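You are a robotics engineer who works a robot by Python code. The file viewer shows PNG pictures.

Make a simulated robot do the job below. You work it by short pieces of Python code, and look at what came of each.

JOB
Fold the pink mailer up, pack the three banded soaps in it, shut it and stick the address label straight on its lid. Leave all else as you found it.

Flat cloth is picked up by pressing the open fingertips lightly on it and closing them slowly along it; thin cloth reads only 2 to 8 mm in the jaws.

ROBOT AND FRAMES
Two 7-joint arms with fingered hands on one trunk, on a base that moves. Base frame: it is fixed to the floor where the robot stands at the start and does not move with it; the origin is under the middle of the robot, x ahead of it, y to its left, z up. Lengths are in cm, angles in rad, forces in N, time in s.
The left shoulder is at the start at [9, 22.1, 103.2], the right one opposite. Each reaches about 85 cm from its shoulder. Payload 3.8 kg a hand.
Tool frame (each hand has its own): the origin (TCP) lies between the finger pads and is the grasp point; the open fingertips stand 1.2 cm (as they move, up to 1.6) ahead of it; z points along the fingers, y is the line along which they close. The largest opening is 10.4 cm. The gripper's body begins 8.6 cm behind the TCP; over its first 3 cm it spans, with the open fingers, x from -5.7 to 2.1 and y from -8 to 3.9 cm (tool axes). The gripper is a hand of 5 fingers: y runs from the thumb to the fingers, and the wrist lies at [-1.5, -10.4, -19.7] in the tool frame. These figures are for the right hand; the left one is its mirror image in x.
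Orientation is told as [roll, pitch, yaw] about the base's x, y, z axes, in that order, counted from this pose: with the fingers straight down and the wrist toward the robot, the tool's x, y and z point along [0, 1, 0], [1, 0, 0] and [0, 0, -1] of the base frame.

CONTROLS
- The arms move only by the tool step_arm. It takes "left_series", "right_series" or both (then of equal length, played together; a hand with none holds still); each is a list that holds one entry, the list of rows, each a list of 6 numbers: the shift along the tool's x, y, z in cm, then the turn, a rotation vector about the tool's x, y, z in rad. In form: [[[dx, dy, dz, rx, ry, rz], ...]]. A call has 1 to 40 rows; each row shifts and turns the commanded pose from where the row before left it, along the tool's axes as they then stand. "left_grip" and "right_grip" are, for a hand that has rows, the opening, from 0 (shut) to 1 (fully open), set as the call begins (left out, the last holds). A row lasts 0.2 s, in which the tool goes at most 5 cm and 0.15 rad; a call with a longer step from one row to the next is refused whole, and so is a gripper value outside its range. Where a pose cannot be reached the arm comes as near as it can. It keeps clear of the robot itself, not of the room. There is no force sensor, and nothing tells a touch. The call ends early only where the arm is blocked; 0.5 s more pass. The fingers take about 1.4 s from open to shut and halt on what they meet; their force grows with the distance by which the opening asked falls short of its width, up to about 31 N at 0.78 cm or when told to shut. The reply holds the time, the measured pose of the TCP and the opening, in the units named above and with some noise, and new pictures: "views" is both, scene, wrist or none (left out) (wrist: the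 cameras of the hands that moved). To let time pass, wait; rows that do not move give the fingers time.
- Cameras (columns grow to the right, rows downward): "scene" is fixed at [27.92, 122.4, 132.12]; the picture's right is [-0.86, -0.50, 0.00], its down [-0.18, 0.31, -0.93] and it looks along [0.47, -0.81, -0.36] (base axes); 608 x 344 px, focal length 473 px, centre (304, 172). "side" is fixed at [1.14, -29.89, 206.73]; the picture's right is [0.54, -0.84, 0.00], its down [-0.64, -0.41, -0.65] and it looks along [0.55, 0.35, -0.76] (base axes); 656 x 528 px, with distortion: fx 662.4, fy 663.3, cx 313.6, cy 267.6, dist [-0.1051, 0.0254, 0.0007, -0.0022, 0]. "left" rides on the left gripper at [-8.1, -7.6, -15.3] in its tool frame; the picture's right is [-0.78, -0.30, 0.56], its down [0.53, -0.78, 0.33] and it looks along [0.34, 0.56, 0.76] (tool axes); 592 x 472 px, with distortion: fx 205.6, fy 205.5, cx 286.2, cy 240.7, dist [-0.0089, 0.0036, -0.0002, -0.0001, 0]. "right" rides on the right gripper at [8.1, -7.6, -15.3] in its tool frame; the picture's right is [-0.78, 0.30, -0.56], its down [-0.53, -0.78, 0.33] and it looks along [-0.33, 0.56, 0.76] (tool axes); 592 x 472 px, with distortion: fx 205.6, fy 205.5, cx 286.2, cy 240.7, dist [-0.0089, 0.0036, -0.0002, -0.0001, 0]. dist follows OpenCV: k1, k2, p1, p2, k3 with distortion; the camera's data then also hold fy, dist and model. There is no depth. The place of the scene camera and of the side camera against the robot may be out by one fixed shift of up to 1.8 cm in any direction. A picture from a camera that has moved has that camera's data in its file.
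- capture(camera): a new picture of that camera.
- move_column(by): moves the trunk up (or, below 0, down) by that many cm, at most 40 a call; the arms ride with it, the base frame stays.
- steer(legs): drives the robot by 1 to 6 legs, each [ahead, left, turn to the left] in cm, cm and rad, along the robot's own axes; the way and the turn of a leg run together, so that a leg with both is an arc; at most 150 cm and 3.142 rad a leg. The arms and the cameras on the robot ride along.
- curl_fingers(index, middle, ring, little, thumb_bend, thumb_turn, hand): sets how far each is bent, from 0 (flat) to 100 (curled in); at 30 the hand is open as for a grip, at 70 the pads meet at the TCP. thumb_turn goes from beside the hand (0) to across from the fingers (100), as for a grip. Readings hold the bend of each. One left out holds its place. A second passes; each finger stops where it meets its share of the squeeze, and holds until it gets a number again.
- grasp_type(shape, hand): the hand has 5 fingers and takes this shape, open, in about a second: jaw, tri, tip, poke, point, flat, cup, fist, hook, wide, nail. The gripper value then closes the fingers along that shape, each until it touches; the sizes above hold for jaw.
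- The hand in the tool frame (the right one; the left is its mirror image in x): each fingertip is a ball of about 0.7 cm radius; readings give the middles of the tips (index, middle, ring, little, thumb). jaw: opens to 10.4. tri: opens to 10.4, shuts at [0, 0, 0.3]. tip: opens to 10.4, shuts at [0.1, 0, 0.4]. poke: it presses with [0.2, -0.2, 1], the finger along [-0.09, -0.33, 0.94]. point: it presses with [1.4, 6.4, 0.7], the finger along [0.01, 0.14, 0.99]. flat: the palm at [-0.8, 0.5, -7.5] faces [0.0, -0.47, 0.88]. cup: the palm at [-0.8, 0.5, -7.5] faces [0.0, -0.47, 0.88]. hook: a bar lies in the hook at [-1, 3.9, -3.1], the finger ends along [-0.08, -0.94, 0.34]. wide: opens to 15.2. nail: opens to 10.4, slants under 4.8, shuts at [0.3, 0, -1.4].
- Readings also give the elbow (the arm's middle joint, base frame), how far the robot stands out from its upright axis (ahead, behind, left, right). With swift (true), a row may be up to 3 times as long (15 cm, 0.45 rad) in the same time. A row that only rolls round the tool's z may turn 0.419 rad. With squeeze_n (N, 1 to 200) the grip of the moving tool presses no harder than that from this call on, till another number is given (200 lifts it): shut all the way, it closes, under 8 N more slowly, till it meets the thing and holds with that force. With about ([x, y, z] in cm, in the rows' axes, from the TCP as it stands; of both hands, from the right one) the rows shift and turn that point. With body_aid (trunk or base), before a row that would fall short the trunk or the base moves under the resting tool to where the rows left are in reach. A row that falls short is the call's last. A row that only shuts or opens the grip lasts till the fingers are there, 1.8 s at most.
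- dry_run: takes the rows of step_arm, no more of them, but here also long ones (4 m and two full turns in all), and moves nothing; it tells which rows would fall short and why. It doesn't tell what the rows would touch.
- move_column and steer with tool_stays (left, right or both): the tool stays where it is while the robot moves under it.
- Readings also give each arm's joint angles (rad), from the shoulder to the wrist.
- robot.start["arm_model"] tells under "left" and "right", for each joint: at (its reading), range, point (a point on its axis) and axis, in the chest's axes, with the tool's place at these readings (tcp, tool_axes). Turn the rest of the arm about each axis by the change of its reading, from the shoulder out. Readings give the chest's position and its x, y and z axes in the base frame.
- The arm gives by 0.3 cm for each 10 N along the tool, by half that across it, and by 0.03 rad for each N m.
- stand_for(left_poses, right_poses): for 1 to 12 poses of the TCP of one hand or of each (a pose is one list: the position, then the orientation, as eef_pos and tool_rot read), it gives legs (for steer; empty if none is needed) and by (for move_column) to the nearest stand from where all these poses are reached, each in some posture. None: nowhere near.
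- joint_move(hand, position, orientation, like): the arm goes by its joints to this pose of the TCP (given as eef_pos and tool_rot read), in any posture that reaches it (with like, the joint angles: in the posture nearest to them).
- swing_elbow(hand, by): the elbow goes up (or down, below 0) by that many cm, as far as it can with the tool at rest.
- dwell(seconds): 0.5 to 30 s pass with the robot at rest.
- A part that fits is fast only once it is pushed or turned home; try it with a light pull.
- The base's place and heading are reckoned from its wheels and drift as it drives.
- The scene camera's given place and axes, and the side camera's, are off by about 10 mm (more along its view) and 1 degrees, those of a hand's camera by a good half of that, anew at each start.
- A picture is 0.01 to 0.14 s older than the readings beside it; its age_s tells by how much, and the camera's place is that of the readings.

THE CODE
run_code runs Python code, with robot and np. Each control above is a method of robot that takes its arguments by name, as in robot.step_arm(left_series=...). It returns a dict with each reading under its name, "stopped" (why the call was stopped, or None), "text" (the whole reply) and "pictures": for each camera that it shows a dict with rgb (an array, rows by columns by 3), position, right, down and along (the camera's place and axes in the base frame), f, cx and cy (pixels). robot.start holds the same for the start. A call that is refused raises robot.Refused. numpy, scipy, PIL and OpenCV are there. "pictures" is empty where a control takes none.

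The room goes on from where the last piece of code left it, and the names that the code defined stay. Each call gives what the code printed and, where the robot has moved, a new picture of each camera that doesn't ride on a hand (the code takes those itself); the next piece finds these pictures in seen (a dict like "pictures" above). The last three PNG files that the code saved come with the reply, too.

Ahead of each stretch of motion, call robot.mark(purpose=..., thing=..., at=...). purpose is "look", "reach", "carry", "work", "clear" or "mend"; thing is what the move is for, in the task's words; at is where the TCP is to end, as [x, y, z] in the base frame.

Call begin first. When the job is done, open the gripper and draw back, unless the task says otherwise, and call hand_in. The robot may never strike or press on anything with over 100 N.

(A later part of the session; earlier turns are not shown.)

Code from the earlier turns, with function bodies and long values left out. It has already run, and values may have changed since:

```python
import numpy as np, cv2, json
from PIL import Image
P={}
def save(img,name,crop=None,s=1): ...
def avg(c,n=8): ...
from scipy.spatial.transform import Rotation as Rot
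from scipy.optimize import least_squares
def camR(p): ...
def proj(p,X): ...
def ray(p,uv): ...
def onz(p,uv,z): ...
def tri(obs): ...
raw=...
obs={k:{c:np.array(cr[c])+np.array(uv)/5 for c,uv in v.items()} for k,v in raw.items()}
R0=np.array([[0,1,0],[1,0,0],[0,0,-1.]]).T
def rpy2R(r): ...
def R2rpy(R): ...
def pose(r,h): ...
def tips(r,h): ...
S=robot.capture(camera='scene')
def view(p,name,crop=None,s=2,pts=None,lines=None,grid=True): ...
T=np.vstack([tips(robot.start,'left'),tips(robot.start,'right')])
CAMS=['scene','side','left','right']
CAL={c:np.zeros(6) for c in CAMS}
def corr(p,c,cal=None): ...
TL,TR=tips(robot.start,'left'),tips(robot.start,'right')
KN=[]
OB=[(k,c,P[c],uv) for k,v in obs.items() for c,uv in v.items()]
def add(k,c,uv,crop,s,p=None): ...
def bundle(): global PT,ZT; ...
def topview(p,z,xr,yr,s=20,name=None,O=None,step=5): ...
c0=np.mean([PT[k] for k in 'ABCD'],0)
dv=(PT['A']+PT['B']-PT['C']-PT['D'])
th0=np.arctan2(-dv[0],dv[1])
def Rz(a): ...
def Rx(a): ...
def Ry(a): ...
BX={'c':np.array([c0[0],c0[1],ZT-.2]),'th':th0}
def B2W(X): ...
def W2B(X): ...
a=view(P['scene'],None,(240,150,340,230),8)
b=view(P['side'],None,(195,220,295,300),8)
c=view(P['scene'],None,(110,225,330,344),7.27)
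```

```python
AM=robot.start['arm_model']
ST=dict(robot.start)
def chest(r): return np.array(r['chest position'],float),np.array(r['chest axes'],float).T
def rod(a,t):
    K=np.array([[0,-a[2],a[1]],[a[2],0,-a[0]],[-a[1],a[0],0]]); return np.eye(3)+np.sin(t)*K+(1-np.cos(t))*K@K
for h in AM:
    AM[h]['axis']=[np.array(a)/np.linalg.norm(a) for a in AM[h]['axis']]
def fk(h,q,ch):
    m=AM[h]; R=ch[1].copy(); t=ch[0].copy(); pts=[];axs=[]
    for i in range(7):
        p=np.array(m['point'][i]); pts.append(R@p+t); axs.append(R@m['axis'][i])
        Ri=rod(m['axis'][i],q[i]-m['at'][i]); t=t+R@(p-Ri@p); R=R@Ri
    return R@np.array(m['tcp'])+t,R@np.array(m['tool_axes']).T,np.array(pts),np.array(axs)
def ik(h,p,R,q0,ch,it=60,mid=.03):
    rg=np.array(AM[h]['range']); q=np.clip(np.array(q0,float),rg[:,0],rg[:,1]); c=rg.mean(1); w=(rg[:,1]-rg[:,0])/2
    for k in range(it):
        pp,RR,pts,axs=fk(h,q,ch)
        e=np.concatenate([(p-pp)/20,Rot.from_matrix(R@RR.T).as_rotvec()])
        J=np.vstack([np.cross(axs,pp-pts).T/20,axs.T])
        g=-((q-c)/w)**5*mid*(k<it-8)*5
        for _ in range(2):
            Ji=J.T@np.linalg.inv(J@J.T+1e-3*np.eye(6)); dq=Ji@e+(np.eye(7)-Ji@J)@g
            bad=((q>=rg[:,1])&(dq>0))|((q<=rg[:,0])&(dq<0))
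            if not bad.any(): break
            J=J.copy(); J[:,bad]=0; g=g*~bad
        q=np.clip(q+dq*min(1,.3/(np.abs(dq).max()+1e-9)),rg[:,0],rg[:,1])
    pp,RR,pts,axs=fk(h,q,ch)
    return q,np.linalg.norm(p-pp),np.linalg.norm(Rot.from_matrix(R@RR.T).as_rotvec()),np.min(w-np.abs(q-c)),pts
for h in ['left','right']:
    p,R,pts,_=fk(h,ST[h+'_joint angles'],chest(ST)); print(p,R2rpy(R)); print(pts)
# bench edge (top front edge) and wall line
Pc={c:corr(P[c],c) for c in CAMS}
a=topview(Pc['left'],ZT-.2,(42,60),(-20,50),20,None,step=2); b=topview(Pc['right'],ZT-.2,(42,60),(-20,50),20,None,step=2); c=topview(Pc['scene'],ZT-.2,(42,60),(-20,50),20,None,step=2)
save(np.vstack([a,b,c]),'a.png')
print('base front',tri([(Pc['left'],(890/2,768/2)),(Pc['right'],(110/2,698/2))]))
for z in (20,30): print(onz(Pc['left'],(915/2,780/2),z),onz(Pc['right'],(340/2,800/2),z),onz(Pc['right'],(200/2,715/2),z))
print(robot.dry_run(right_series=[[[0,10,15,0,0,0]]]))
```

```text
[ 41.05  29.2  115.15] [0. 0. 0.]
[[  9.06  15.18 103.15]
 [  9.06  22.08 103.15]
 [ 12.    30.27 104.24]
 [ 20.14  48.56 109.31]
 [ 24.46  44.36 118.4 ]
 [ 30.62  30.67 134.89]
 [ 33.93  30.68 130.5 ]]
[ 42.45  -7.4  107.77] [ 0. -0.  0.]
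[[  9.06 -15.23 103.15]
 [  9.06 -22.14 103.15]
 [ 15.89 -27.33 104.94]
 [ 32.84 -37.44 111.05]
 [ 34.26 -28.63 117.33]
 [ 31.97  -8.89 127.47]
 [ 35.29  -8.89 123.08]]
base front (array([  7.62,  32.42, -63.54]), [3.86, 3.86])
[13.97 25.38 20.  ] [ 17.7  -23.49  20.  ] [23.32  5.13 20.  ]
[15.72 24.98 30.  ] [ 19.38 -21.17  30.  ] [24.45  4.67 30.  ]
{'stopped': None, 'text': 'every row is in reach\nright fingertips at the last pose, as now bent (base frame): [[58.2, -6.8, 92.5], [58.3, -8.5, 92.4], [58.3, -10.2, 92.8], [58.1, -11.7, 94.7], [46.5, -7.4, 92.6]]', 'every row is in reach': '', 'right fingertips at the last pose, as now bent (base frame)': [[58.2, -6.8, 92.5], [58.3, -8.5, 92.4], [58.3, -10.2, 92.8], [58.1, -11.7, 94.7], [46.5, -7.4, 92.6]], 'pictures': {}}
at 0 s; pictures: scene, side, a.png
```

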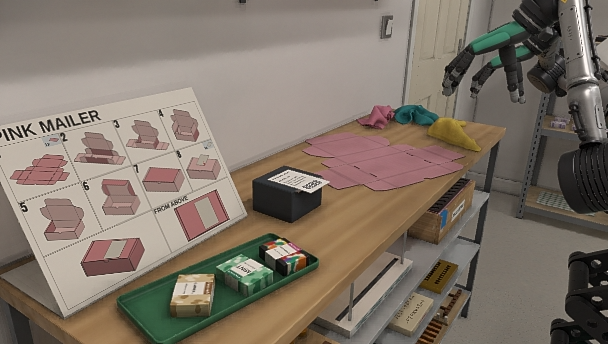

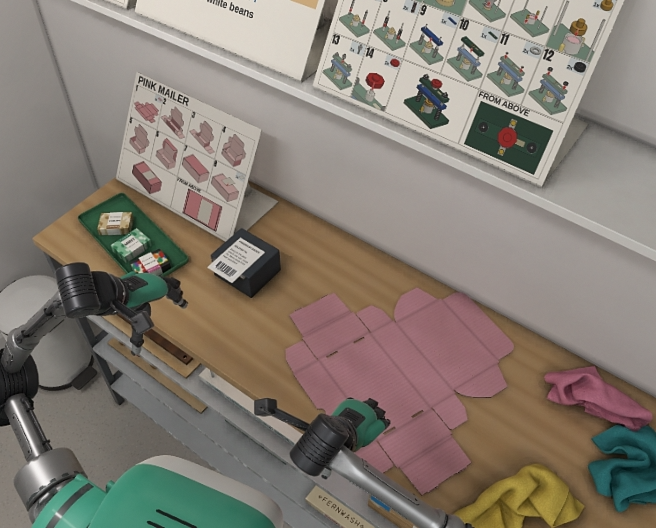

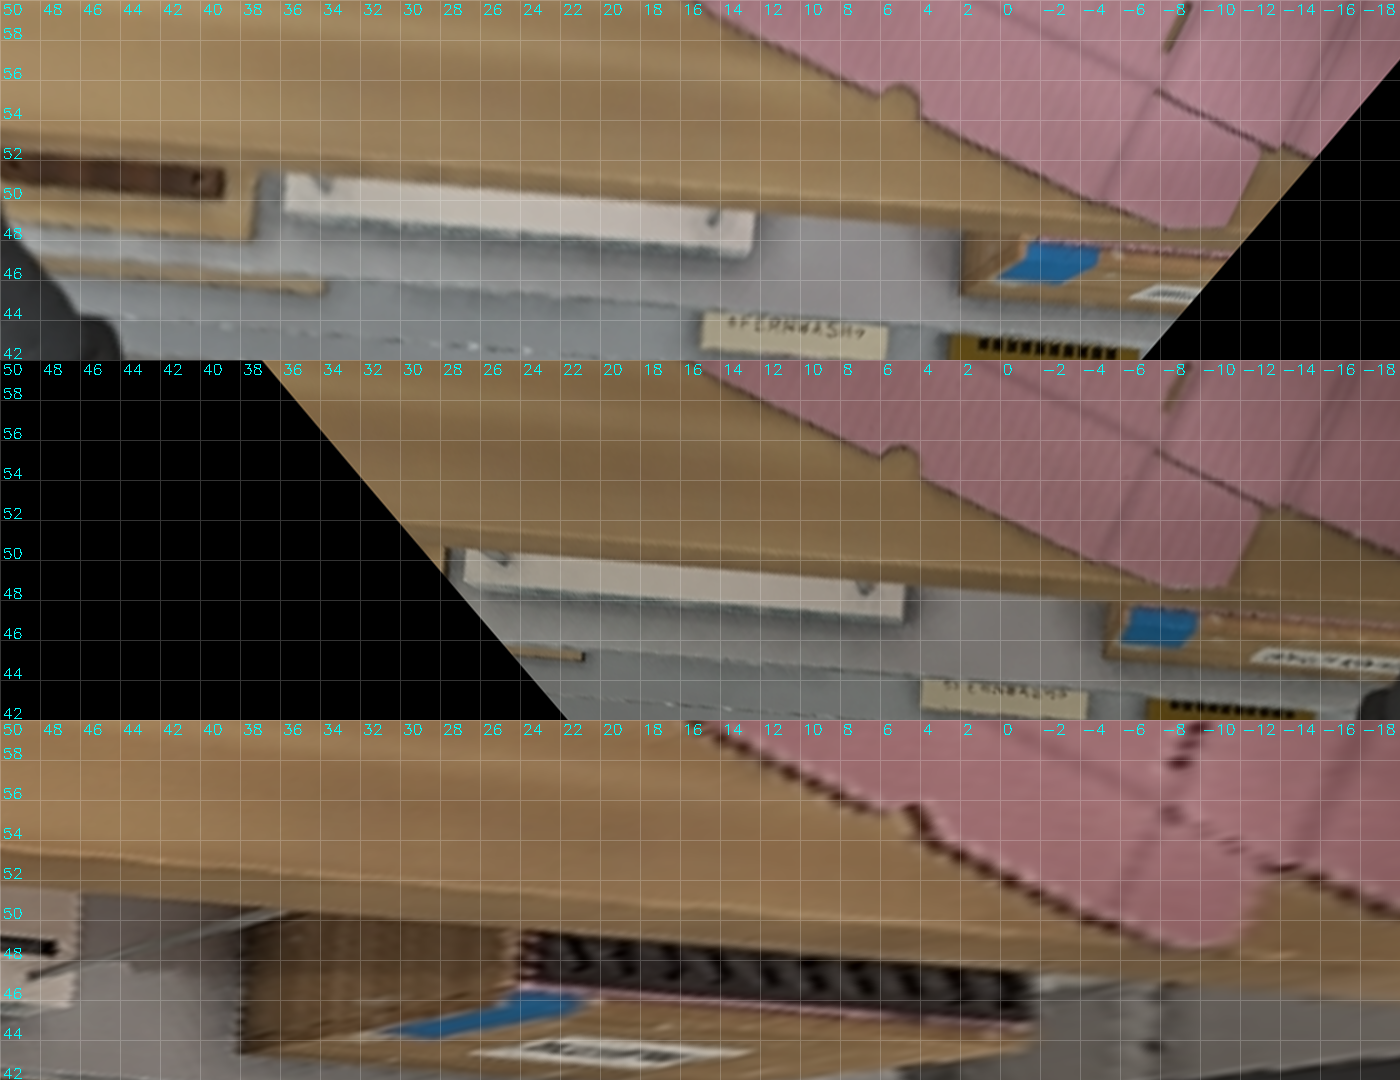

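```python
D=np.radians
def ori(yaw=0,pitch=0,roll=0): return Rz(D(yaw))@Ry(D(pitch))@Rx(D(roll))@R0
def track(h,poses,ch,q=None,start=None,n=6):
    q=np.array(ST[h+'_joint angles']) if q is None else q
    p0,Rp,_,_=fk(h,q,ch); out=[]
    for p,R in poses:
        p=np.array(p,float); rv=Rot.from_matrix(Rp.T@R).as_rotvec()
        for s in np.linspace(0,1,n+1)[1:]:
            q,ep,er,m,pts=ik(h,p0+(p-p0)*s,Rp@Rot.from_rotvec(rv*s).as_matrix(),q,ch,it=14 if s<1 else 30)
        out.append((q.copy(),ep,er,m,pts)); p0,Rp=p,R
    return out
tests={'down':((54,-2,87.5),ori(0)),'down90':((53,-4,90),ori(85)),'down90hi':((53,-10,99),ori(85)),'down45':((53,-4,90),ori(45)),'flatfront':((34,0,82),ori(0,-15)),'flatlid':((70,-13,85),ori(70,-15)),'flatlid90':((71,-13,85),ori(85,-15)),'thumb':((48,-10,90),ori(0,-55)),'behind':((62,-8,92),ori(85,0))}
ch0=chest(ST)
for dx,dz in [(0,0),(0,12),(0,22),(0,30),(8,12),(8,22),(8,30)]:
    ch=(ch0[0]+[dx,0,dz],ch0[1]); print(dx,dz)
    for k,v in tests.items():
        q,ep,er,m,pts=track('right',[v],ch)[0]; print('   %-10s %.1f %.2f m%.2f'%(k,ep,er,m),q,pts[3])
```

```text
0 0
   down       0.0 0.00 m0.55 [ 2.12  0.56 -1.72  1.97 -2.01  1.38 -1.67] [ 34.59 -35.09 109.66]
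   down90     5.3 0.58 m0.00 [ 1.99  0.96 -1.53  2.   -1.64  1.02 -3.  ] [ 28.01 -44.4  105.85]
   down90hi   5.2 0.68 m0.00 [ 1.25  0.55 -0.29  1.83 -1.68  1.91 -3.  ] [ 31.48 -36.63  90.94]
   down45     0.0 0.00 m0.29 [ 1.95  0.81 -1.48  1.97 -1.71  1.1  -2.71] [ 31.25 -41.23 105.42]
   flatfront  0.8 0.04 m0.00 [ 2.42  0.07 -1.97  2.51 -2.07  1.64 -0.65] [ 34.53 -21.6  117.75]
   flatlid    0.1 0.01 m0.00 [ 2.25  0.41 -2.57  0.98 -2.86 -0.91 -1.57] [ 35.27 -32.42 111.47]
   flatlid90  0.1 0.00 m0.01 [ 1.91  0.16 -2.53  0.19 -2.85 -1.47 -1.63] [ 38.27 -25.03 102.31]
   thumb      1.7 0.06 m0.00 [ 2.54  0.14 -2.57  2.51 -2.86  1.94 -0.46] [ 33.23 -24.6  119.64]
   behind     4.9 0.72 m0.00 [ 2.44  0.84 -2.04  1.82 -1.53  0.79 -3.  ] [ 27.72 -42.15 113.79]
0 12
   down       0.0 0.00 m0.57 [ 1.91  0.53 -1.86  1.94 -2.29  1.27 -1.53] [ 35.76 -34.33 115.79]
   down90     20.5 0.63 m0.00 [ 2.97  0.41 -2.57  2.06 -1.39 -0.13 -3.  ] [ 23.46 -32.41 138.58]
   down90hi   11.1 0.74 m0.00 [ 2.97  0.96 -2.57  2.12 -1.59  0.43 -3.  ] [ 19.35 -45.14 130.21]
   down45     0.0 0.00 m0.38 [ 1.84  0.81 -1.71  1.97 -1.95  0.85 -2.62] [ 31.34 -41.24 114.31]
   flatfront  0.0 0.00 m0.12 [ 2.15 -0.13 -2.33  2.39 -2.44  1.64 -0.4 ] [ 37.09 -16.14 121.5 ]
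   flatlid    0.0 0.00 m0.01 [ 1.99  0.36 -2.56  0.84 -2.76 -0.86 -1.76] [ 37.06 -30.88 116.39]
   flatlid90  1.7 0.01 m0.00 [ 1.65  0.1  -2.53  0.03 -2.81 -1.42 -1.76] [ 37.2  -23.48 106.87]
   thumb      1.9 0.15 m0.00 [ 2.2   0.08 -2.57  2.34 -2.86  2.01 -0.47] [ 37.44 -22.78 122.66]
   behind     20.8 0.51 m0.00 [ 2.81  0.24 -2.57  1.82 -2.   -0.3  -2.34] [ 27.83 -27.43 137.1 ]
0 22
   down       0.0 0.00 m0.35 [ 1.72  0.46 -1.95  1.81 -2.51  1.17 -1.44] [ 36.04 -32.71 120.44]
   down90     2.6 0.28 m0.00 [ 2.21  0.36 -2.57  1.61 -2.86 -0.38 -1.6 ] [ 36.06 -31.05 132.47]
   down90hi   3.3 0.29 m0.00 [ 2.33  0.64 -2.57  1.71 -2.86 -0.5  -1.95] [ 32.   -38.19 134.  ]
   down45     0.0 0.00 m0.48 [ 1.72  0.74 -1.86  1.87 -2.17  0.67 -2.52] [ 32.16 -39.78 121.01]
   flatfront  0.0 0.00 m0.04 [ 1.8  -0.15 -2.52  2.14 -2.69  1.67 -0.42] [ 37.52 -16.11 121.18]
   flatlid    0.0 0.00 m0.08 [ 1.6   0.2  -2.49  0.33 -2.75 -1.   -1.81] [ 36.5  -26.1  115.49]
   flatlid90  4.3 0.04 m0.06 [ 1.68  0.23 -2.5   0.45 -2.8  -1.12 -1.95] [ 37.05 -26.97 117.74]
   thumb      2.8 0.27 m0.00 [ 1.89  0.02 -2.57  2.05 -2.86  2.01 -0.48] [ 38.37 -21.17 123.74]
   behind     0.8 0.18 m0.00 [ 2.08  0.35 -2.57  1.19 -2.86 -0.7  -1.88] [ 36.88 -30.78 128.85]
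0 30
   down       0.0 0.00 m0.21 [ 1.58  0.39 -2.01  1.63 -2.65  1.06 -1.38] [ 35.68 -30.64 124.14]
   down90     1.8 0.20 m0.00 [ 2.    0.29 -2.57  1.43 -2.86 -0.37 -1.74] [ 37.55 -29.07 134.66]
   down90hi   2.0 0.21 m0.00 [ 2.17  0.6  -2.57  1.66 -2.86 -0.4  -2.05] [ 33.62 -37.33 138.44]
   down45     0.0 0.00 m0.52 [ 1.57  0.66 -1.91  1.7  -2.34  0.54 -2.45] [ 32.56 -37.85 125.23]
   flatfront  0.2 0.02 m0.00 [ 1.53 -0.1  -2.57  1.87 -2.86  1.63 -0.51] [ 35.67 -17.77 121.53]
   flatlid    3.6 0.01 m0.00 [ 1.37  0.08 -2.51  0.03 -2.67 -1.05 -1.86] [ 33.78 -22.81 117.33]
   flatlid90  7.6 0.04 m0.07 [ 1.53  0.18 -2.49  0.33 -2.75 -1.11 -2.02] [ 35.8  -25.56 121.53]
   thumb      3.2 0.37 m0.00 [ 1.65 -0.03 -2.57  1.77 -2.86  1.99 -0.48] [ 37.06 -19.76 124.63]
   behind     0.4 0.12 m0.00 [ 1.89  0.28 -2.57  1.01 -2.86 -0.69 -1.93] [ 37.63 -28.69 131.47]
8 12
   down       0.0 0.00 m0.31 [ 1.96  0.55 -1.92  2.21 -2.33  1.39 -1.32] [ 43.41 -34.96 116.97]
   down90     3.5 0.18 m0.00 [ 2.5   0.5  -2.57  2.03 -2.86 -0.27 -1.75] [ 39.61 -34.79 129.05]
   down90hi   4.5 0.54 m0.00 [ 2.88  1.03 -2.52  2.34 -1.55  0.66 -3.  ] [ 27.73 -46.28 128.01]
   down45     0.0 0.00 m0.24 [ 1.79  0.92 -1.69  2.27 -2.12  0.95 -2.41] [ 36.93 -43.68 113.47]
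   flatfront  0.0 0.00 m0.02 [ 2.09 -0.39 -2.27  2.45 -2.26  1.81 -0.16] [ 42.99  -9.05 119.4 ]
   flatlid    0.0 0.00 m0.00 [ 2.19  0.6  -2.57  1.4  -2.82 -0.59 -1.85] [ 41.53 -37.26 121.02]
   flatlid90  0.0 0.00 m0.00 [ 2.09  0.46 -2.57  1.09 -2.86 -0.94 -1.92] [ 43.77 -33.76 118.81]
   thumb      2.4 0.13 m0.00 [ 2.4  -0.4  -2.57  2.51 -2.35  2.01  0.06] [ 40.83  -9.25 126.58]
   behind     2.9 0.35 m0.00 [ 2.57  0.58 -2.57  2.07 -1.68  0.16 -3.  ] [ 37.78 -36.87 129.83]
8 22
   down       0.0 0.00 m0.28 [ 1.76  0.48 -2.05  2.06 -2.59  1.31 -1.24] [ 43.89 -33.36 121.1 ]
   down90     0.9 0.11 m0.00 [ 2.29  0.48 -2.57  2.03 -1.78  0.07 -3.  ] [ 42.29 -34.25 134.03]
   down90hi   2.4 0.25 m0.00 [ 2.55  0.77 -2.57  2.28 -1.79  0.29 -3.  ] [ 35.69 -41.22 137.42]
   down45     0.0 0.00 m0.36 [ 1.58  0.87 -1.78  2.15 -2.42  0.81 -2.34] [ 37.11 -42.62 118.82]
   flatfront  0.0 0.00 m0.02 [ 1.68 -0.32 -2.55  2.19 -2.6   1.87 -0.26] [ 43.39 -11.32 117.96]
   flatlid    0.0 0.00 m0.04 [ 1.91  0.51 -2.53  1.18 -2.67 -0.61 -2.08] [ 43.44 -34.97 124.05]
   flatlid90  0.0 0.00 m0.03 [ 1.79  0.36 -2.53  0.8  -2.79 -0.98 -2.05] [ 44.74 -30.92 120.85]
   thumb      3.7 0.33 m0.00 [ 1.93  0.04 -2.57  2.27 -2.86  2.01 -0.47] [ 46.41 -21.7  124.75]
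   behind     2.1 0.28 m0.00 [ 2.3   0.54 -2.57  1.9  -1.83  0.07 -3.  ] [ 41.61 -35.65 133.93]
8 30
   down       0.0 0.00 m0.12 [ 1.6   0.41 -2.12  1.88 -2.74  1.22 -1.18] [ 43.51 -31.52 124.52]
   down90     0.4 0.04 m0.00 [ 2.04  0.42 -2.57  1.77 -2.86 -0.13 -2.01] [ 44.35 -32.7  135.56]
   down90hi   1.7 0.18 m0.00 [ 2.3   0.73 -2.57  2.14 -1.95  0.19 -3.  ] [ 38.83 -40.32 140.74]
   down45     0.0 0.00 m0.25 [ 1.37  0.8  -1.78  1.98 -2.61  0.71 -2.32] [ 36.56 -41.18 122.24]
   flatfront  0.5 0.05 m0.00 [ 1.38 -0.15 -2.57  1.92 -2.86  1.83 -0.48] [ 41.3  -16.18 117.69]
   flatlid    0.0 0.00 m0.12 [ 1.63  0.41 -2.45  0.86 -2.65 -0.69 -2.14] [ 43.42 -31.98 124.77]
   flatlid90  0.8 0.00 m0.08 [ 1.39  0.14 -2.49  0.15 -2.76 -1.21 -2.04] [ 42.03 -24.52 117.89]
   thumb      3.9 0.40 m0.00 [ 1.65 -0.01 -2.57  1.96 -2.86  2.01 -0.47] [ 45.17 -20.36 124.86]
   behind     0.7 0.12 m0.00 [ 2.01  0.45 -2.57  1.48 -2.86 -0.4  -2.04] [ 44.14 -33.35 134.91]
at 0 s; pictures: none, as the robot has not moved
```

```python
def flip(q):
    q=np.array(q,float).copy(); q[4]+=np.pi*(-1 if q[4]>0 else 1); q[5]*=-1; q[6]+=np.pi*(-1 if q[6]>0 else 1); return q
qf=np.array([1.7,0.5,-1.2,1.8,1.2,-1.3,1.2])
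for dx,dz in [(0,0),(0,15),(0,25),(6,5),(6,15),(6,25)]:
    ch=(ch0[0]+[dx,0,dz],ch0[1]); print(dx,dz)
    q1=ik('right',np.array([54,-2,95.]),ori(0),qf,ch)[0]
    for k,v in tests.items():
        q,ep,er,m,pts=track('right',[v],ch,q1)[0]; print('   %-10s %.1f %.2f m%.2f'%(k,ep,er,m),q,pts[3])
```

```text
0 0
   down       0.0 0.00 m0.54 [ 2.    0.57 -1.6   1.97  1.06 -1.47  1.43] [ 35.04 -35.31 106.87]
   down90     0.0 0.00 m0.73 [ 1.73  0.7  -1.22  1.69  1.82 -1.28 -0.52] [ 33.12 -38.83 100.98]
   down90hi   0.0 0.00 m0.53 [ 1.87  0.78 -1.13  1.62  1.97 -1.48 -0.57] [ 31.72 -40.74 104.61]
   down45     0.0 0.00 m0.55 [ 1.84  0.8  -1.36  1.97  1.39 -1.16  0.42] [ 31.55 -41.01 103.38]
   flatfront  0.8 0.04 m0.00 [ 2.23  0.15 -1.91  2.51  0.97 -1.79  2.39] [ 36.71 -23.64 112.91]
   flatlid    0.0 0.00 m0.82 [ 1.55  0.56 -1.01  0.99  1.86 -1.19 -0.99] [ 34.48 -35.42  96.85]
   flatlid90  0.1 0.00 m0.16 [ 1.77  0.18 -0.93  0.19  1.85 -1.53 -1.51] [ 38.27 -25.02 102.3 ]
   thumb      1.7 0.06 m0.00 [ 1.15  0.86 -1.47  2.51 -0.71 -1.63  1.47] [ 25.35 -42.43  89.56]
   behind     0.0 0.00 m0.57 [ 1.78  0.54 -1.18  1.22  1.85 -1.43 -0.81] [ 35.53 -34.81 102.29]
0 15
   down       0.0 0.00 m0.60 [ 1.55  0.55 -1.57  1.91  0.63 -1.4   1.44] [ 34.21 -34.95 110.08]
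   down90     0.0 0.00 m0.84 [ 1.48  0.71 -1.34  1.68  1.67 -1.05 -0.65] [ 31.63 -39.1  110.08]
   down90hi   0.0 0.00 m0.77 [ 1.6   0.87 -1.23  1.74  1.83 -1.22 -0.69] [ 29.64 -42.6  113.71]
   down45     0.0 0.00 m0.56 [ 1.52  0.8  -1.44  1.95  1.05 -0.95  0.44] [ 30.4  -41.05 111.16]
   flatfront  0.0 0.00 m0.17 [ 0.94  0.51 -1.72  2.33 -0.34 -1.84  1.61] [ 25.09 -33.77  96.48]
   flatlid    0.0 0.00 m0.72 [ 1.35  0.43 -0.98  0.76  1.87 -1.07 -1.29] [ 33.93 -32.21 106.24]
   flatlid90  2.4 0.01 m0.30 [ 1.5   0.24 -1.04  0.33  1.97 -1.35 -1.64] [ 36.71 -26.74 109.41]
   thumb      0.0 0.00 m0.26 [ 0.81  0.89 -1.51  2.25 -1.05 -1.43  1.73] [ 19.62 -42.94 100.33]
   behind     0.0 0.00 m0.78 [ 1.53  0.56 -1.22  1.24  1.76 -1.22 -0.94] [ 34.22 -35.26 110.6 ]
0 25
   down       0.0 0.00 m0.71 [ 1.2   0.5  -1.44  1.75  0.34 -1.3   1.36] [ 30.72 -33.47 111.88]
   down90     0.0 0.00 m0.98 [ 1.32  0.65 -1.38  1.54  1.6  -0.91 -0.79] [ 30.85 -37.56 115.93]
   down90hi   0.0 0.00 m0.82 [ 1.42  0.85 -1.28  1.7   1.73 -1.07 -0.79] [ 28.81 -42.22 119.87]
   down45     0.0 0.00 m0.70 [ 1.29  0.74 -1.44  1.81  0.86 -0.81  0.41] [ 29.18 -39.66 115.91]
   flatfront  0.0 0.00 m0.47 [ 0.54  0.52 -1.51  2.04 -0.63 -1.5   1.56] [ 15.89 -34.07 102.21]
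   flatlid    1.6 0.00 m0.39 [ 1.28  0.27 -0.94  0.43  1.91 -1.03 -1.58] [ 34.12 -27.53 113.83]
   flatlid90  5.9 0.01 m0.00 [ 1.42  0.09 -1.05  0.03  2.02 -1.3  -1.9 ] [ 36.3  -22.32 117.2 ]
   thumb      0.0 0.00 m0.60 [ 0.59  0.76 -1.41  1.92 -1.26 -1.32  1.93] [ 16.4  -40.08 106.11]
   behind     0.0 0.00 m0.89 [ 1.37  0.49 -1.22  1.09  1.71 -1.11 -1.09] [ 33.52 -33.34 116.39]
6 5
   down       0.0 0.00 m0.33 [ 1.94  0.6  -1.67  2.18  0.95 -1.51  1.63] [ 40.77 -36.2  109.97]
   down90     0.0 0.00 m0.54 [ 1.67  0.85 -1.32  1.97  1.75 -1.13 -0.42] [ 36.29 -42.16 104.93]
   down90hi   0.0 0.00 m0.57 [ 1.79  0.97 -1.18  1.94  1.96 -1.33 -0.49] [ 33.9  -44.65 107.93]
   down45     0.0 0.00 m0.30 [ 1.78  0.9  -1.44  2.22  1.23 -1.1   0.59] [ 35.41 -43.27 106.95]
   flatfront  0.9 0.05 m0.00 [ 2.13 -0.16 -2.03  2.51  0.98 -1.92  2.73] [ 42.76 -14.81 114.57]
   flatlid    0.0 0.00 m0.94 [ 1.43  0.79 -1.12  1.36  1.93 -0.99 -0.91] [ 36.05 -40.99 100.03]
   flatlid90  0.0 0.00 m0.70 [ 1.46  0.59 -1.03  1.04  1.97 -1.3  -1.23] [ 39.28 -36.41  99.7 ]
   thumb      1.8 0.09 m0.00 [ 0.69  0.86 -1.44  2.51 -1.17 -1.57  1.46] [ 23.85 -42.27  88.67]
   behind     0.0 0.00 m0.73 [ 1.69  0.74 -1.24  1.59  1.85 -1.28 -0.69] [ 38.31 -39.81 105.1 ]
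6 15
   down       0.0 0.00 m0.40 [ 1.58  0.59 -1.65  2.11  0.6  -1.49  1.6 ] [ 39.84 -36.03 110.73]
   down90     0.0 0.00 m0.58 [ 1.52  0.85 -1.43  1.94  1.62 -0.96 -0.5 ] [ 35.55 -42.05 111.41]
   down90hi   0.0 0.00 m0.51 [ 1.63  1.02 -1.29  2.    1.83 -1.14 -0.58] [ 32.48 -45.54 114.9 ]
   down45     0.0 0.00 m0.34 [ 1.54  0.89 -1.51  2.18  0.94 -0.98  0.61] [ 34.68 -43.05 111.83]
   flatfront  0.0 0.00 m0.14 [ 0.44  0.51 -1.55  2.38 -0.76 -1.77  1.35] [ 19.21 -33.71  91.49]
   flatlid    0.0 0.00 m0.93 [ 1.27  0.71 -1.12  1.23  1.94 -0.9  -1.11] [ 35.65 -39.19 106.02]
   flatlid90  0.0 0.00 m0.77 [ 1.33  0.5  -1.02  0.86  1.95 -1.24 -1.44] [ 39.06 -33.96 106.06]
   thumb      0.0 0.00 m0.16 [ 0.67  0.92 -1.55  2.35 -1.21 -1.51  1.7 ] [ 22.63 -43.56  99.56]
   behind     0.0 0.00 m0.89 [ 1.53  0.75 -1.31  1.57  1.77 -1.12 -0.79] [ 37.46 -39.84 111.32]
6 25
   down       0.0 0.00 m0.57 [ 1.15  0.56 -1.49  1.94  0.26 -1.41  1.46] [ 35.21 -35.11 111.19]
   down90     0.0 0.00 m0.72 [ 1.35  0.79 -1.5   1.8   1.52 -0.81 -0.62] [ 35.04 -40.7  117.27]
   down90hi   0.0 0.00 m0.56 [ 1.44  1.   -1.36  1.96  1.69 -0.98 -0.68] [ 31.89 -45.2  121.29]
   down45     0.0 0.00 m0.48 [ 1.26  0.84 -1.49  2.03  0.7  -0.85  0.58] [ 33.17 -41.82 116.04]
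   flatfront  0.0 0.00 m0.43 [ 0.35  0.53 -1.52  2.09 -0.81 -1.53  1.55] [ 17.   -34.23 101.47]
   flatlid    0.0 0.00 m0.90 [ 1.12  0.54 -1.03  0.94  1.93 -0.89 -1.37] [ 35.72 -34.87 111.63]
   flatlid90  0.1 0.00 m0.17 [ 1.34  0.19 -0.93  0.21  1.91 -1.28 -1.85] [ 41.33 -25.22 115.42]
   thumb      0.0 0.00 m0.51 [ 0.46  0.79 -1.44  2.   -1.38 -1.4   1.91] [ 19.3  -40.93 106.  ]
   behind     0.0 0.00 m1.01 [ 1.36  0.69 -1.34  1.45  1.71 -0.99 -0.92] [ 36.87 -38.41 117.12]
at 0 s; pictures: none, as the robot has not moved
```

```python
LOG=[]
def upd(r,show=True):
    for k,v in r.items():
        if k not in('pictures','text'): ST[k]=v
    LOG.append({k:v for k,v in r.items() if k!='pictures'})
    if r.get('stopped'): print('STOPPED:',r['stopped'])
    return r
robot.mark(purpose='reach',thing='pink mailer',at=[42.5,-7.5,107.8])
r=upd(robot.move_column(by=22,tool_stays='both')); print(r['text'])
```

```text
time: 3.8
left_eef_pos: [41.15, 29.28, 115.05]
left_tool_rot: [-0.001, 0.001, -0.001]
left_finger_gap: 10.38
left_shape: jaw
left_bend: [30.0, 30.0, 30.0, 30.0, 30.0, 97.0]
left_fingertips: [[-0.61, 5.86, 0.27], [1.11, 5.86, 0.46], [2.77, 6.0, -0.1], [4.29, 5.75, -1.88], [0.05, -5.97, 0.21]]
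left_joint angles: [1.635, 1.538, -1.337, 2.304, 1.295, -1.306, 0.801]
left_elbow: [5.75, 51.17, 128.09]
right_eef_pos: [42.42, -7.41, 107.64]
right_tool_rot: [0.0, 0.002, 0.0]
right_finger_gap: 10.37
right_shape: jaw
right_bend: [30.0, 30.0, 30.0, 30.0, 30.0, 97.0]
right_fingertips: [[0.61, 5.78, 0.3], [-1.09, 5.84, 0.44], [-2.77, 5.96, -0.04], [-4.23, 5.68, -1.87], [-0.05, -5.88, 0.29]]
right_joint angles: [1.51, 0.796, -1.471, 2.231, -2.243, 1.539, -1.723]
right_elbow: [24.63, -41.23, 125.5]
trunk travel left (down, up): [-34.5, 11.1]
robot x, y, heading: [-0.16, -0.33, 0.0]
stands out: [50.0, 31.6, 57.9, 46.5]
chest position: [-1.91, -0.02, 127.35]
chest axes: [[0.9994, 0.0, -0.0351], [0.0, 1.0, -0.0001], [0.0351, 0.0001, 0.9994]]
at 4 s; pictures: scene, side
```

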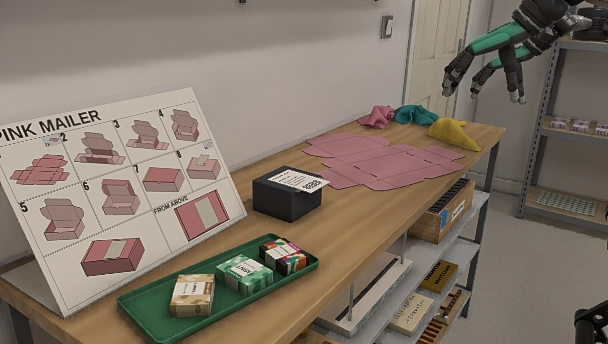

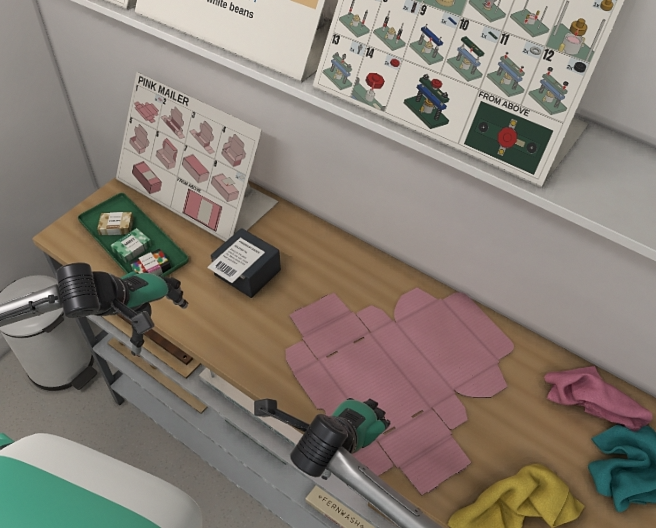

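```python
robot.mark(purpose='reach',thing='pink mailer',at=[54.4,2.6,107.7])
r=upd(robot.steer(legs=[[12,10,0]])); print(r['text'])
P1={c:avg(c,4) for c in CAMS}
a=topview(corr(P1['left'],'left'),.2,(-16,34),(-27,27),14,None,B2W,step=2)
b=topview(corr(P1['right'],'right'),.2,(-16,34),(-27,27),14,None,B2W,step=2)
save(np.hstack([a,b]),'a.png')
save(P1['left']['rgb'],'b.png',None,2);save(P1['right']['rgb'],'c.png',None,2)
```

```text
time: 6.1
left_eef_pos: [52.87, 39.03, 115.31]
left_tool_rot: [-0.001, -0.001, -0.001]
left_finger_gap: 10.38
left_shape: jaw
left_bend: [30.0, 30.0, 30.0, 30.0, 30.0, 97.0]
left_fingertips: [[-0.61, 5.86, 0.27], [1.11, 5.86, 0.46], [2.77, 6.0, -0.1], [4.29, 5.75, -1.88], [0.05, -5.97, 0.21]]
left_joint angles: [1.637, 1.538, -1.335, 2.304, 1.297, -1.307, 0.799]
left_elbow: [17.56, 61.16, 127.98]
right_eef_pos: [54.36, 2.59, 107.82]
right_tool_rot: [0.0, 0.0, 0.0]
right_finger_gap: 10.37
right_shape: jaw
right_bend: [30.0, 30.0, 30.0, 30.0, 30.0, 97.0]
right_fingertips: [[0.61, 5.78, 0.3], [-1.09, 5.84, 0.44], [-2.77, 5.96, -0.04], [-4.23, 5.68, -1.87], [-0.05, -5.88, 0.29]]
right_joint angles: [1.511, 0.794, -1.47, 2.229, -2.239, 1.541, -1.724]
right_elbow: [36.47, -31.22, 125.6]
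trunk travel left (down, up): [-34.4, 11.2]
robot x, y, heading: [12.17, 10.0, -0.001]
stands out: [50.0, 38.6, 57.9, 46.6]
chest position: [9.81, 9.83, 127.29]
chest axes: [[0.9994, 0.0005, -0.0345], [-0.0005, 1.0, 0.0002], [0.0345, -0.0002, 0.9994]]
at 6 s; pictures: scene, side, a.png, b.png, c.png
```

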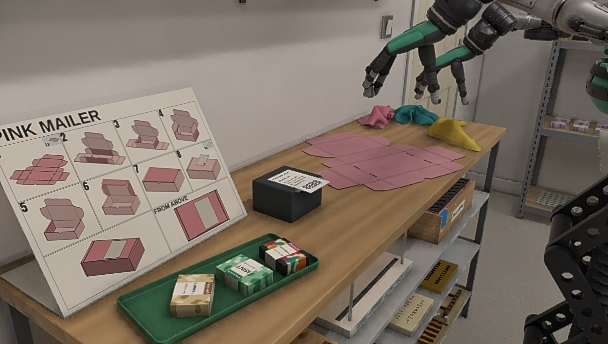

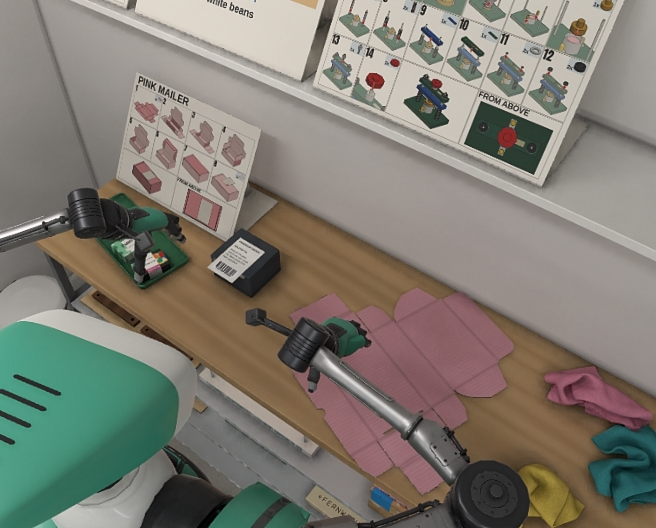

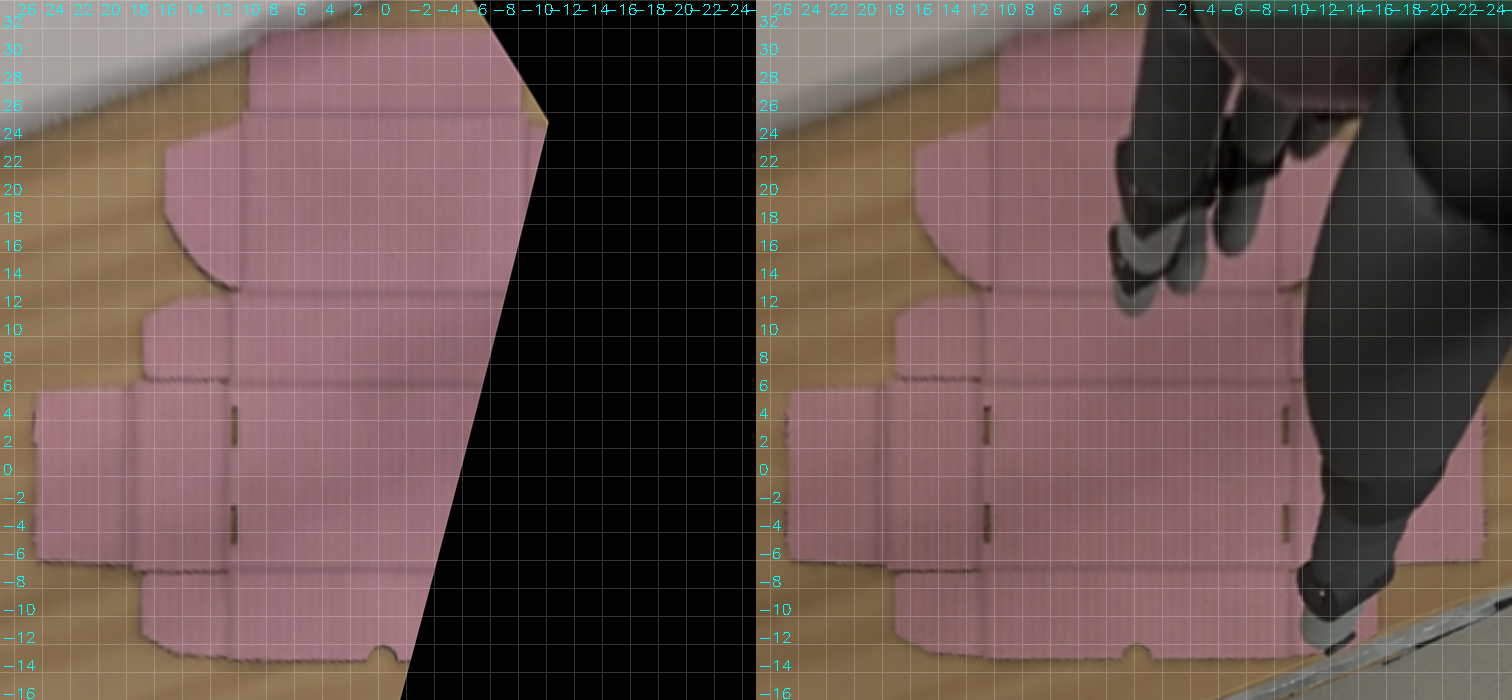

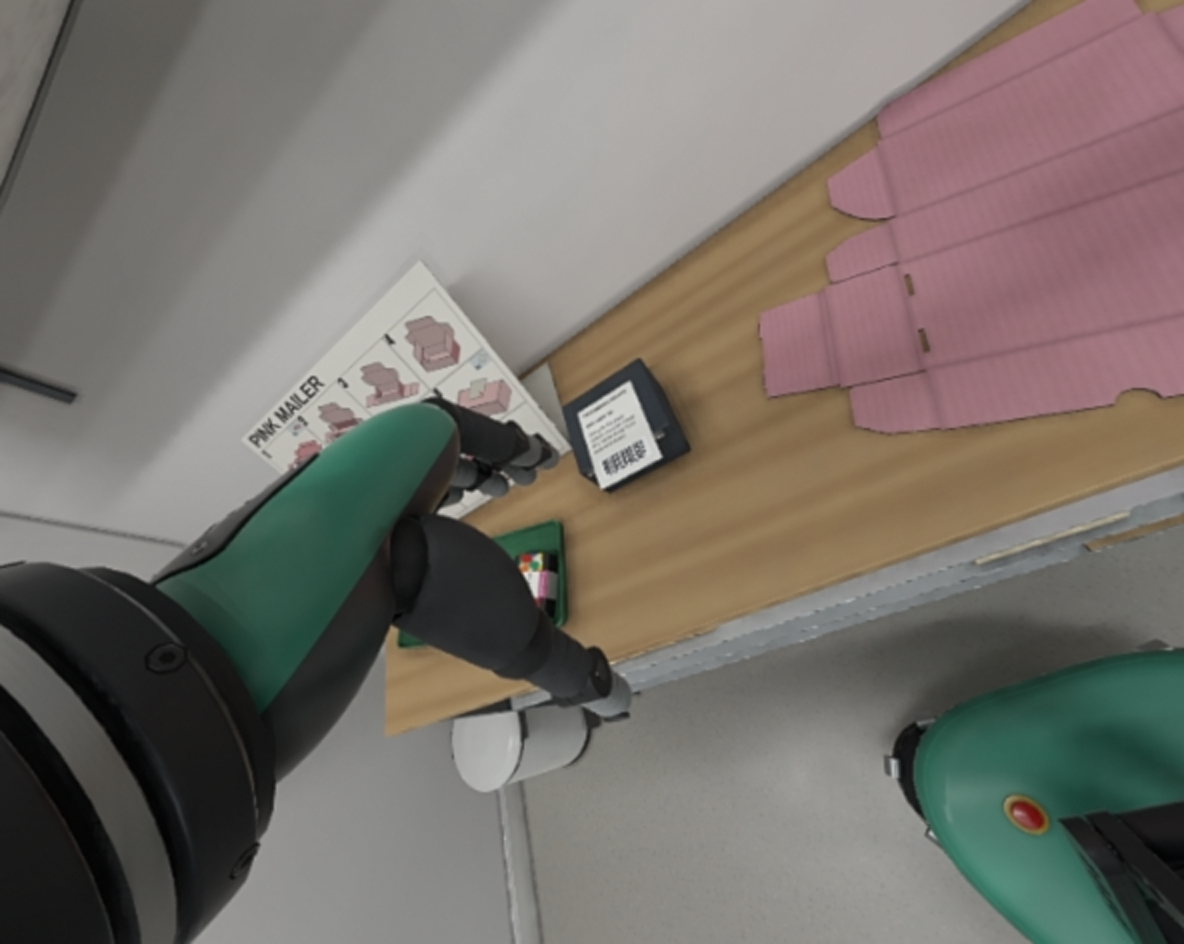

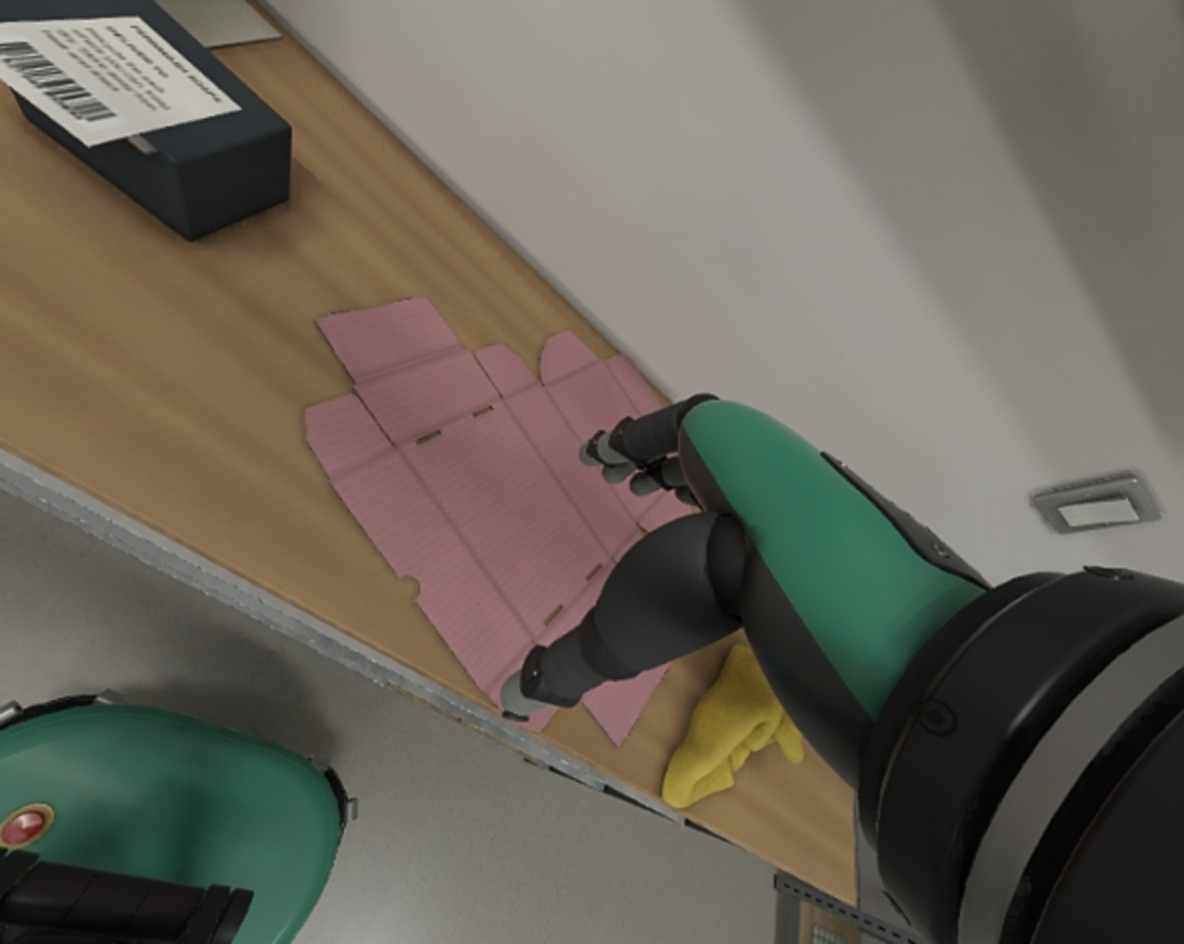

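```python
def handview(pic,r,h,x,name=None,s=22):
    p,R=pose(r,h)
    # picture rows: tool z (down), columns: tool y (fingers to the left)
    O=lambda W: p+np.stack([W[:,2],W[:,1],-W[:,0]],1)@R.T
    return topview(pic,x,(-4,30),(-20,10),s,name,O,step=2)
a=handview(corr(P['scene'],'scene'),robot.start,'left',1.5); b=handview(corr(P1['scene'],'scene'),ST,'left',1.5)
save(np.hstack([a,b]),'a.png')
ch=chest(ST)
pR=B2W([1,-3.5,8]); RR=ori(np.degrees(BX['th'])+80)
qR=ik('right',pR,RR,[1.3,.7,-1.4,1.6,1.0,-.9,0],ch,it=100); print(qR[:4])
pL=np.array([38,20,98.]); RL=ori(-5,-30)
qL=ik('left',pL,RL,[.8,.6,-1.4,2,.5,1.4,-1.6],ch,it=100); print(qL[:4])
for h,q1 in (('right',qR[0]),('left',qL[0])):
    q0=np.array(ST[h+'_joint angles'])
    for s in np.linspace(0,1,9):
        p,R,pts,_=fk(h,q0+(q1-q0)*s,ch); print(h,p,pts[5],pts[3])
```

```text
(array([ 1.01,  0.79, -1.13,  1.53,  1.39, -0.93, -0.37]), np.float64(2.864289338439558e-14), np.float64(4.1271360463430415e-16), np.float64(0.9842884255455682))
(array([-0.5 ,  0.74, -0.91,  2.51,  1.89,  1.12, -1.82]), np.float64(2.7557267922270157), np.float64(0.12464962976465079), np.float64(0.0))
right [ 54.17   2.46 107.69] [ 43.77   0.97 127.44] [ 36.29 -31.04 125.33]
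right [ 48.39  10.46 106.91] [ 46.58   0.08 126.64] [ 36.14 -31.05 124.06]
right [ 46.32  17.14 112.98] [ 49.29  -1.1  125.59] [ 35.91 -31.07 122.81]
right [ 51.21  19.63 121.47] [ 51.86  -2.56 124.27] [ 35.62 -31.09 121.57]
right [ 61.66  16.52 126.18] [ 54.22  -4.29 122.69] [ 35.25 -31.11 120.35]
right [ 72.37   9.17 123.13] [ 56.35  -6.28 120.84] [ 34.81 -31.14 119.15]
right [ 77.56   1.21 113.18] [ 58.19  -8.51 118.73] [ 34.29 -31.17 117.98]
right [ 74.68  -3.7  101.46] [ 59.69 -10.95 116.39] [ 33.71 -31.2  116.84]
right [65.77 -4.28 94.12] [ 60.82 -13.59 113.84] [ 33.07 -31.24 115.74]
left [ 52.75  38.99 115.21] [ 42.31  40.46 134.94] [ 17.55  61.03 128.  ]
left [ 51.41  29.34 109.09] [ 43.39  36.98 128.52] [ 20.44  60.51 126.45]
left [ 47.9   20.03 105.21] [ 42.64  33.68 122.13] [ 22.52  59.71 123.51]
left [ 43.97  12.15 104.31] [ 40.27  30.62 116.37] [ 23.27  58.64 119.57]
left [ 41.48   6.87 105.66] [ 36.63  27.86 111.65] [ 22.35  57.32 115.21]
left [ 41.34   5.05 107.2 ] [ 32.19  25.44 108.24] [ 19.67  55.76 111.09]
left [ 42.62   6.96 106.48] [ 27.43  23.39 106.17] [ 15.36  53.98 107.86]
left [ 42.67  11.98 102.24] [ 22.78  21.73 105.32] [  9.81  51.99 106.11]
left [38.52 18.74 95.61] [ 18.52  20.48 105.45] [  3.58  49.81 106.24]
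at 6 s; pictures: a.png
```

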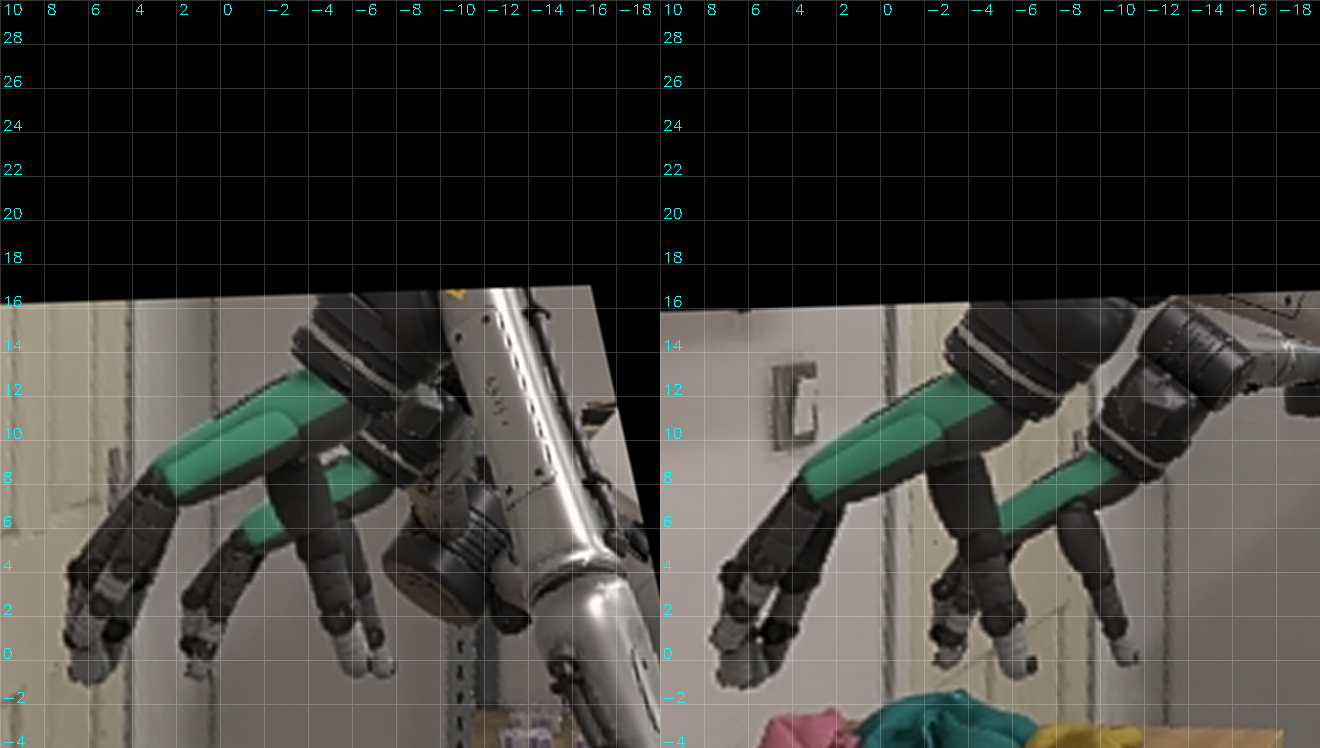

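```python
def plane_of(p,uv1,uv2):
    n=np.cross(ray(p,uv1),ray(p,uv2)); n/=np.linalg.norm(n); return n,n@p['position']
pl=[plane_of(corr(P1['side'],'side'),(656,260),(150,30)),plane_of(corr(P1['left'],'left'),(0,140),(53,0))]
for y in (0,40):
    A=np.array([pl[0][0],pl[1][0],[0,1,0]]); print('shelf edge',np.linalg.solve(A,[pl[0][1],pl[1][1],y]))
p=corr(P1['scene'],'scene')
for uv in [(550,250),(555,215),(590,180),(590,90)]:
    v=ray(p,uv); print(uv,[p['position']+v*(y-p['position'][1])/v[1] for y in (20,10,0)])
v=ray(corr(P1['left'],'left'),(38,199));print(tri([(corr(P1['left'],'left'),(38,199)),(corr(P['left'],'left'),(40,193))]))
```

```text
shelf edge [ 81.42   0.   136.92]
shelf edge [ 85.7   40.   136.37]
(550, 250) [array([23.48, 20.  , 82.03]), array([23.15, 10.  , 77.09]), array([22.82,  0.  , 72.14])]
(555, 215) [array([24.11, 20.  , 90.18]), array([23.84, 10.  , 86.03]), array([23.56,  0.  , 81.88])]
(590, 180) [array([19.63, 20.  , 99.04]), array([18.92, 10.  , 95.75]), array([18.21,  0.  , 92.46])]
(590, 90) [array([ 23.32,  20.  , 116.41]), array([ 22.97,  10.  , 114.8 ]), array([ 22.62,   0.  , 113.2 ])]
(array([113.5 , 106.15, 128.8 ]), [0.16, 0.16])
at 6 s; pictures: none, as the robot has not moved
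```

```python
CMD={h:pose(ST,h) for h in ('left','right')}
def jmove(h,p,R,like):
    r=upd(robot.joint_move(hand=h,position=[float(x) for x in p],orientation=[float(x) for x in R2rpy(R)],like=[float(x) for x in like]))
    CMD[h]=(np.array(p,float),R); return r
robot.mark(purpose='reach',thing='pink mailer',at=[float(x) for x in pR])
try:
    r=jmove('right',pR,RR,qR[0]); print(r['text'])
except robot.Refused as e: print('refused',e)
```

```text
time: 10.7
left_eef_pos: [52.89, 39.05, 115.3]
left_tool_rot: [-0.001, -0.001, 0.0]
left_finger_gap: 10.38
left_shape: jaw
left_bend: [30.0, 30.0, 30.0, 30.0, 30.0, 97.0]
left_fingertips: [[-0.61, 5.86, 0.27], [1.11, 5.86, 0.46], [2.77, 6.0, -0.1], [4.29, 5.75, -1.88], [0.05, -5.97, 0.21]]
left_joint angles: [1.637, 1.538, -1.337, 2.304, 1.295, -1.306, 0.801]
left_elbow: [17.6, 61.4, 128.04]
right_eef_pos: [65.74, -4.41, 93.99]
right_tool_rot: [0.0, -0.003, 0.945]
right_finger_gap: 10.38
right_shape: jaw
right_bend: [30.0, 30.0, 30.0, 30.0, 30.0, 97.0]
right_fingertips: [[0.61, 5.78, 0.3], [-1.09, 5.84, 0.44], [-2.84, 5.99, -0.04], [-4.23, 5.68, -1.87], [-0.05, -5.88, 0.29]]
right_joint angles: [0.979, 0.787, -1.084, 1.529, 1.372, -0.951, -0.382]
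right_elbow: [32.83, -31.14, 115.28]
trunk travel left (down, up): [-34.4, 11.2]
robot x, y, heading: [12.15, 9.99, -0.001]
stands out: [61.8, 38.6, 57.9, 48.7]
chest position: [9.83, 9.86, 127.34]
chest axes: [[0.9994, 0.0004, -0.0347], [-0.0004, 1.0, -0.0001], [0.0347, 0.0001, 0.9994]]
at 11 s; pictures: scene, side
```

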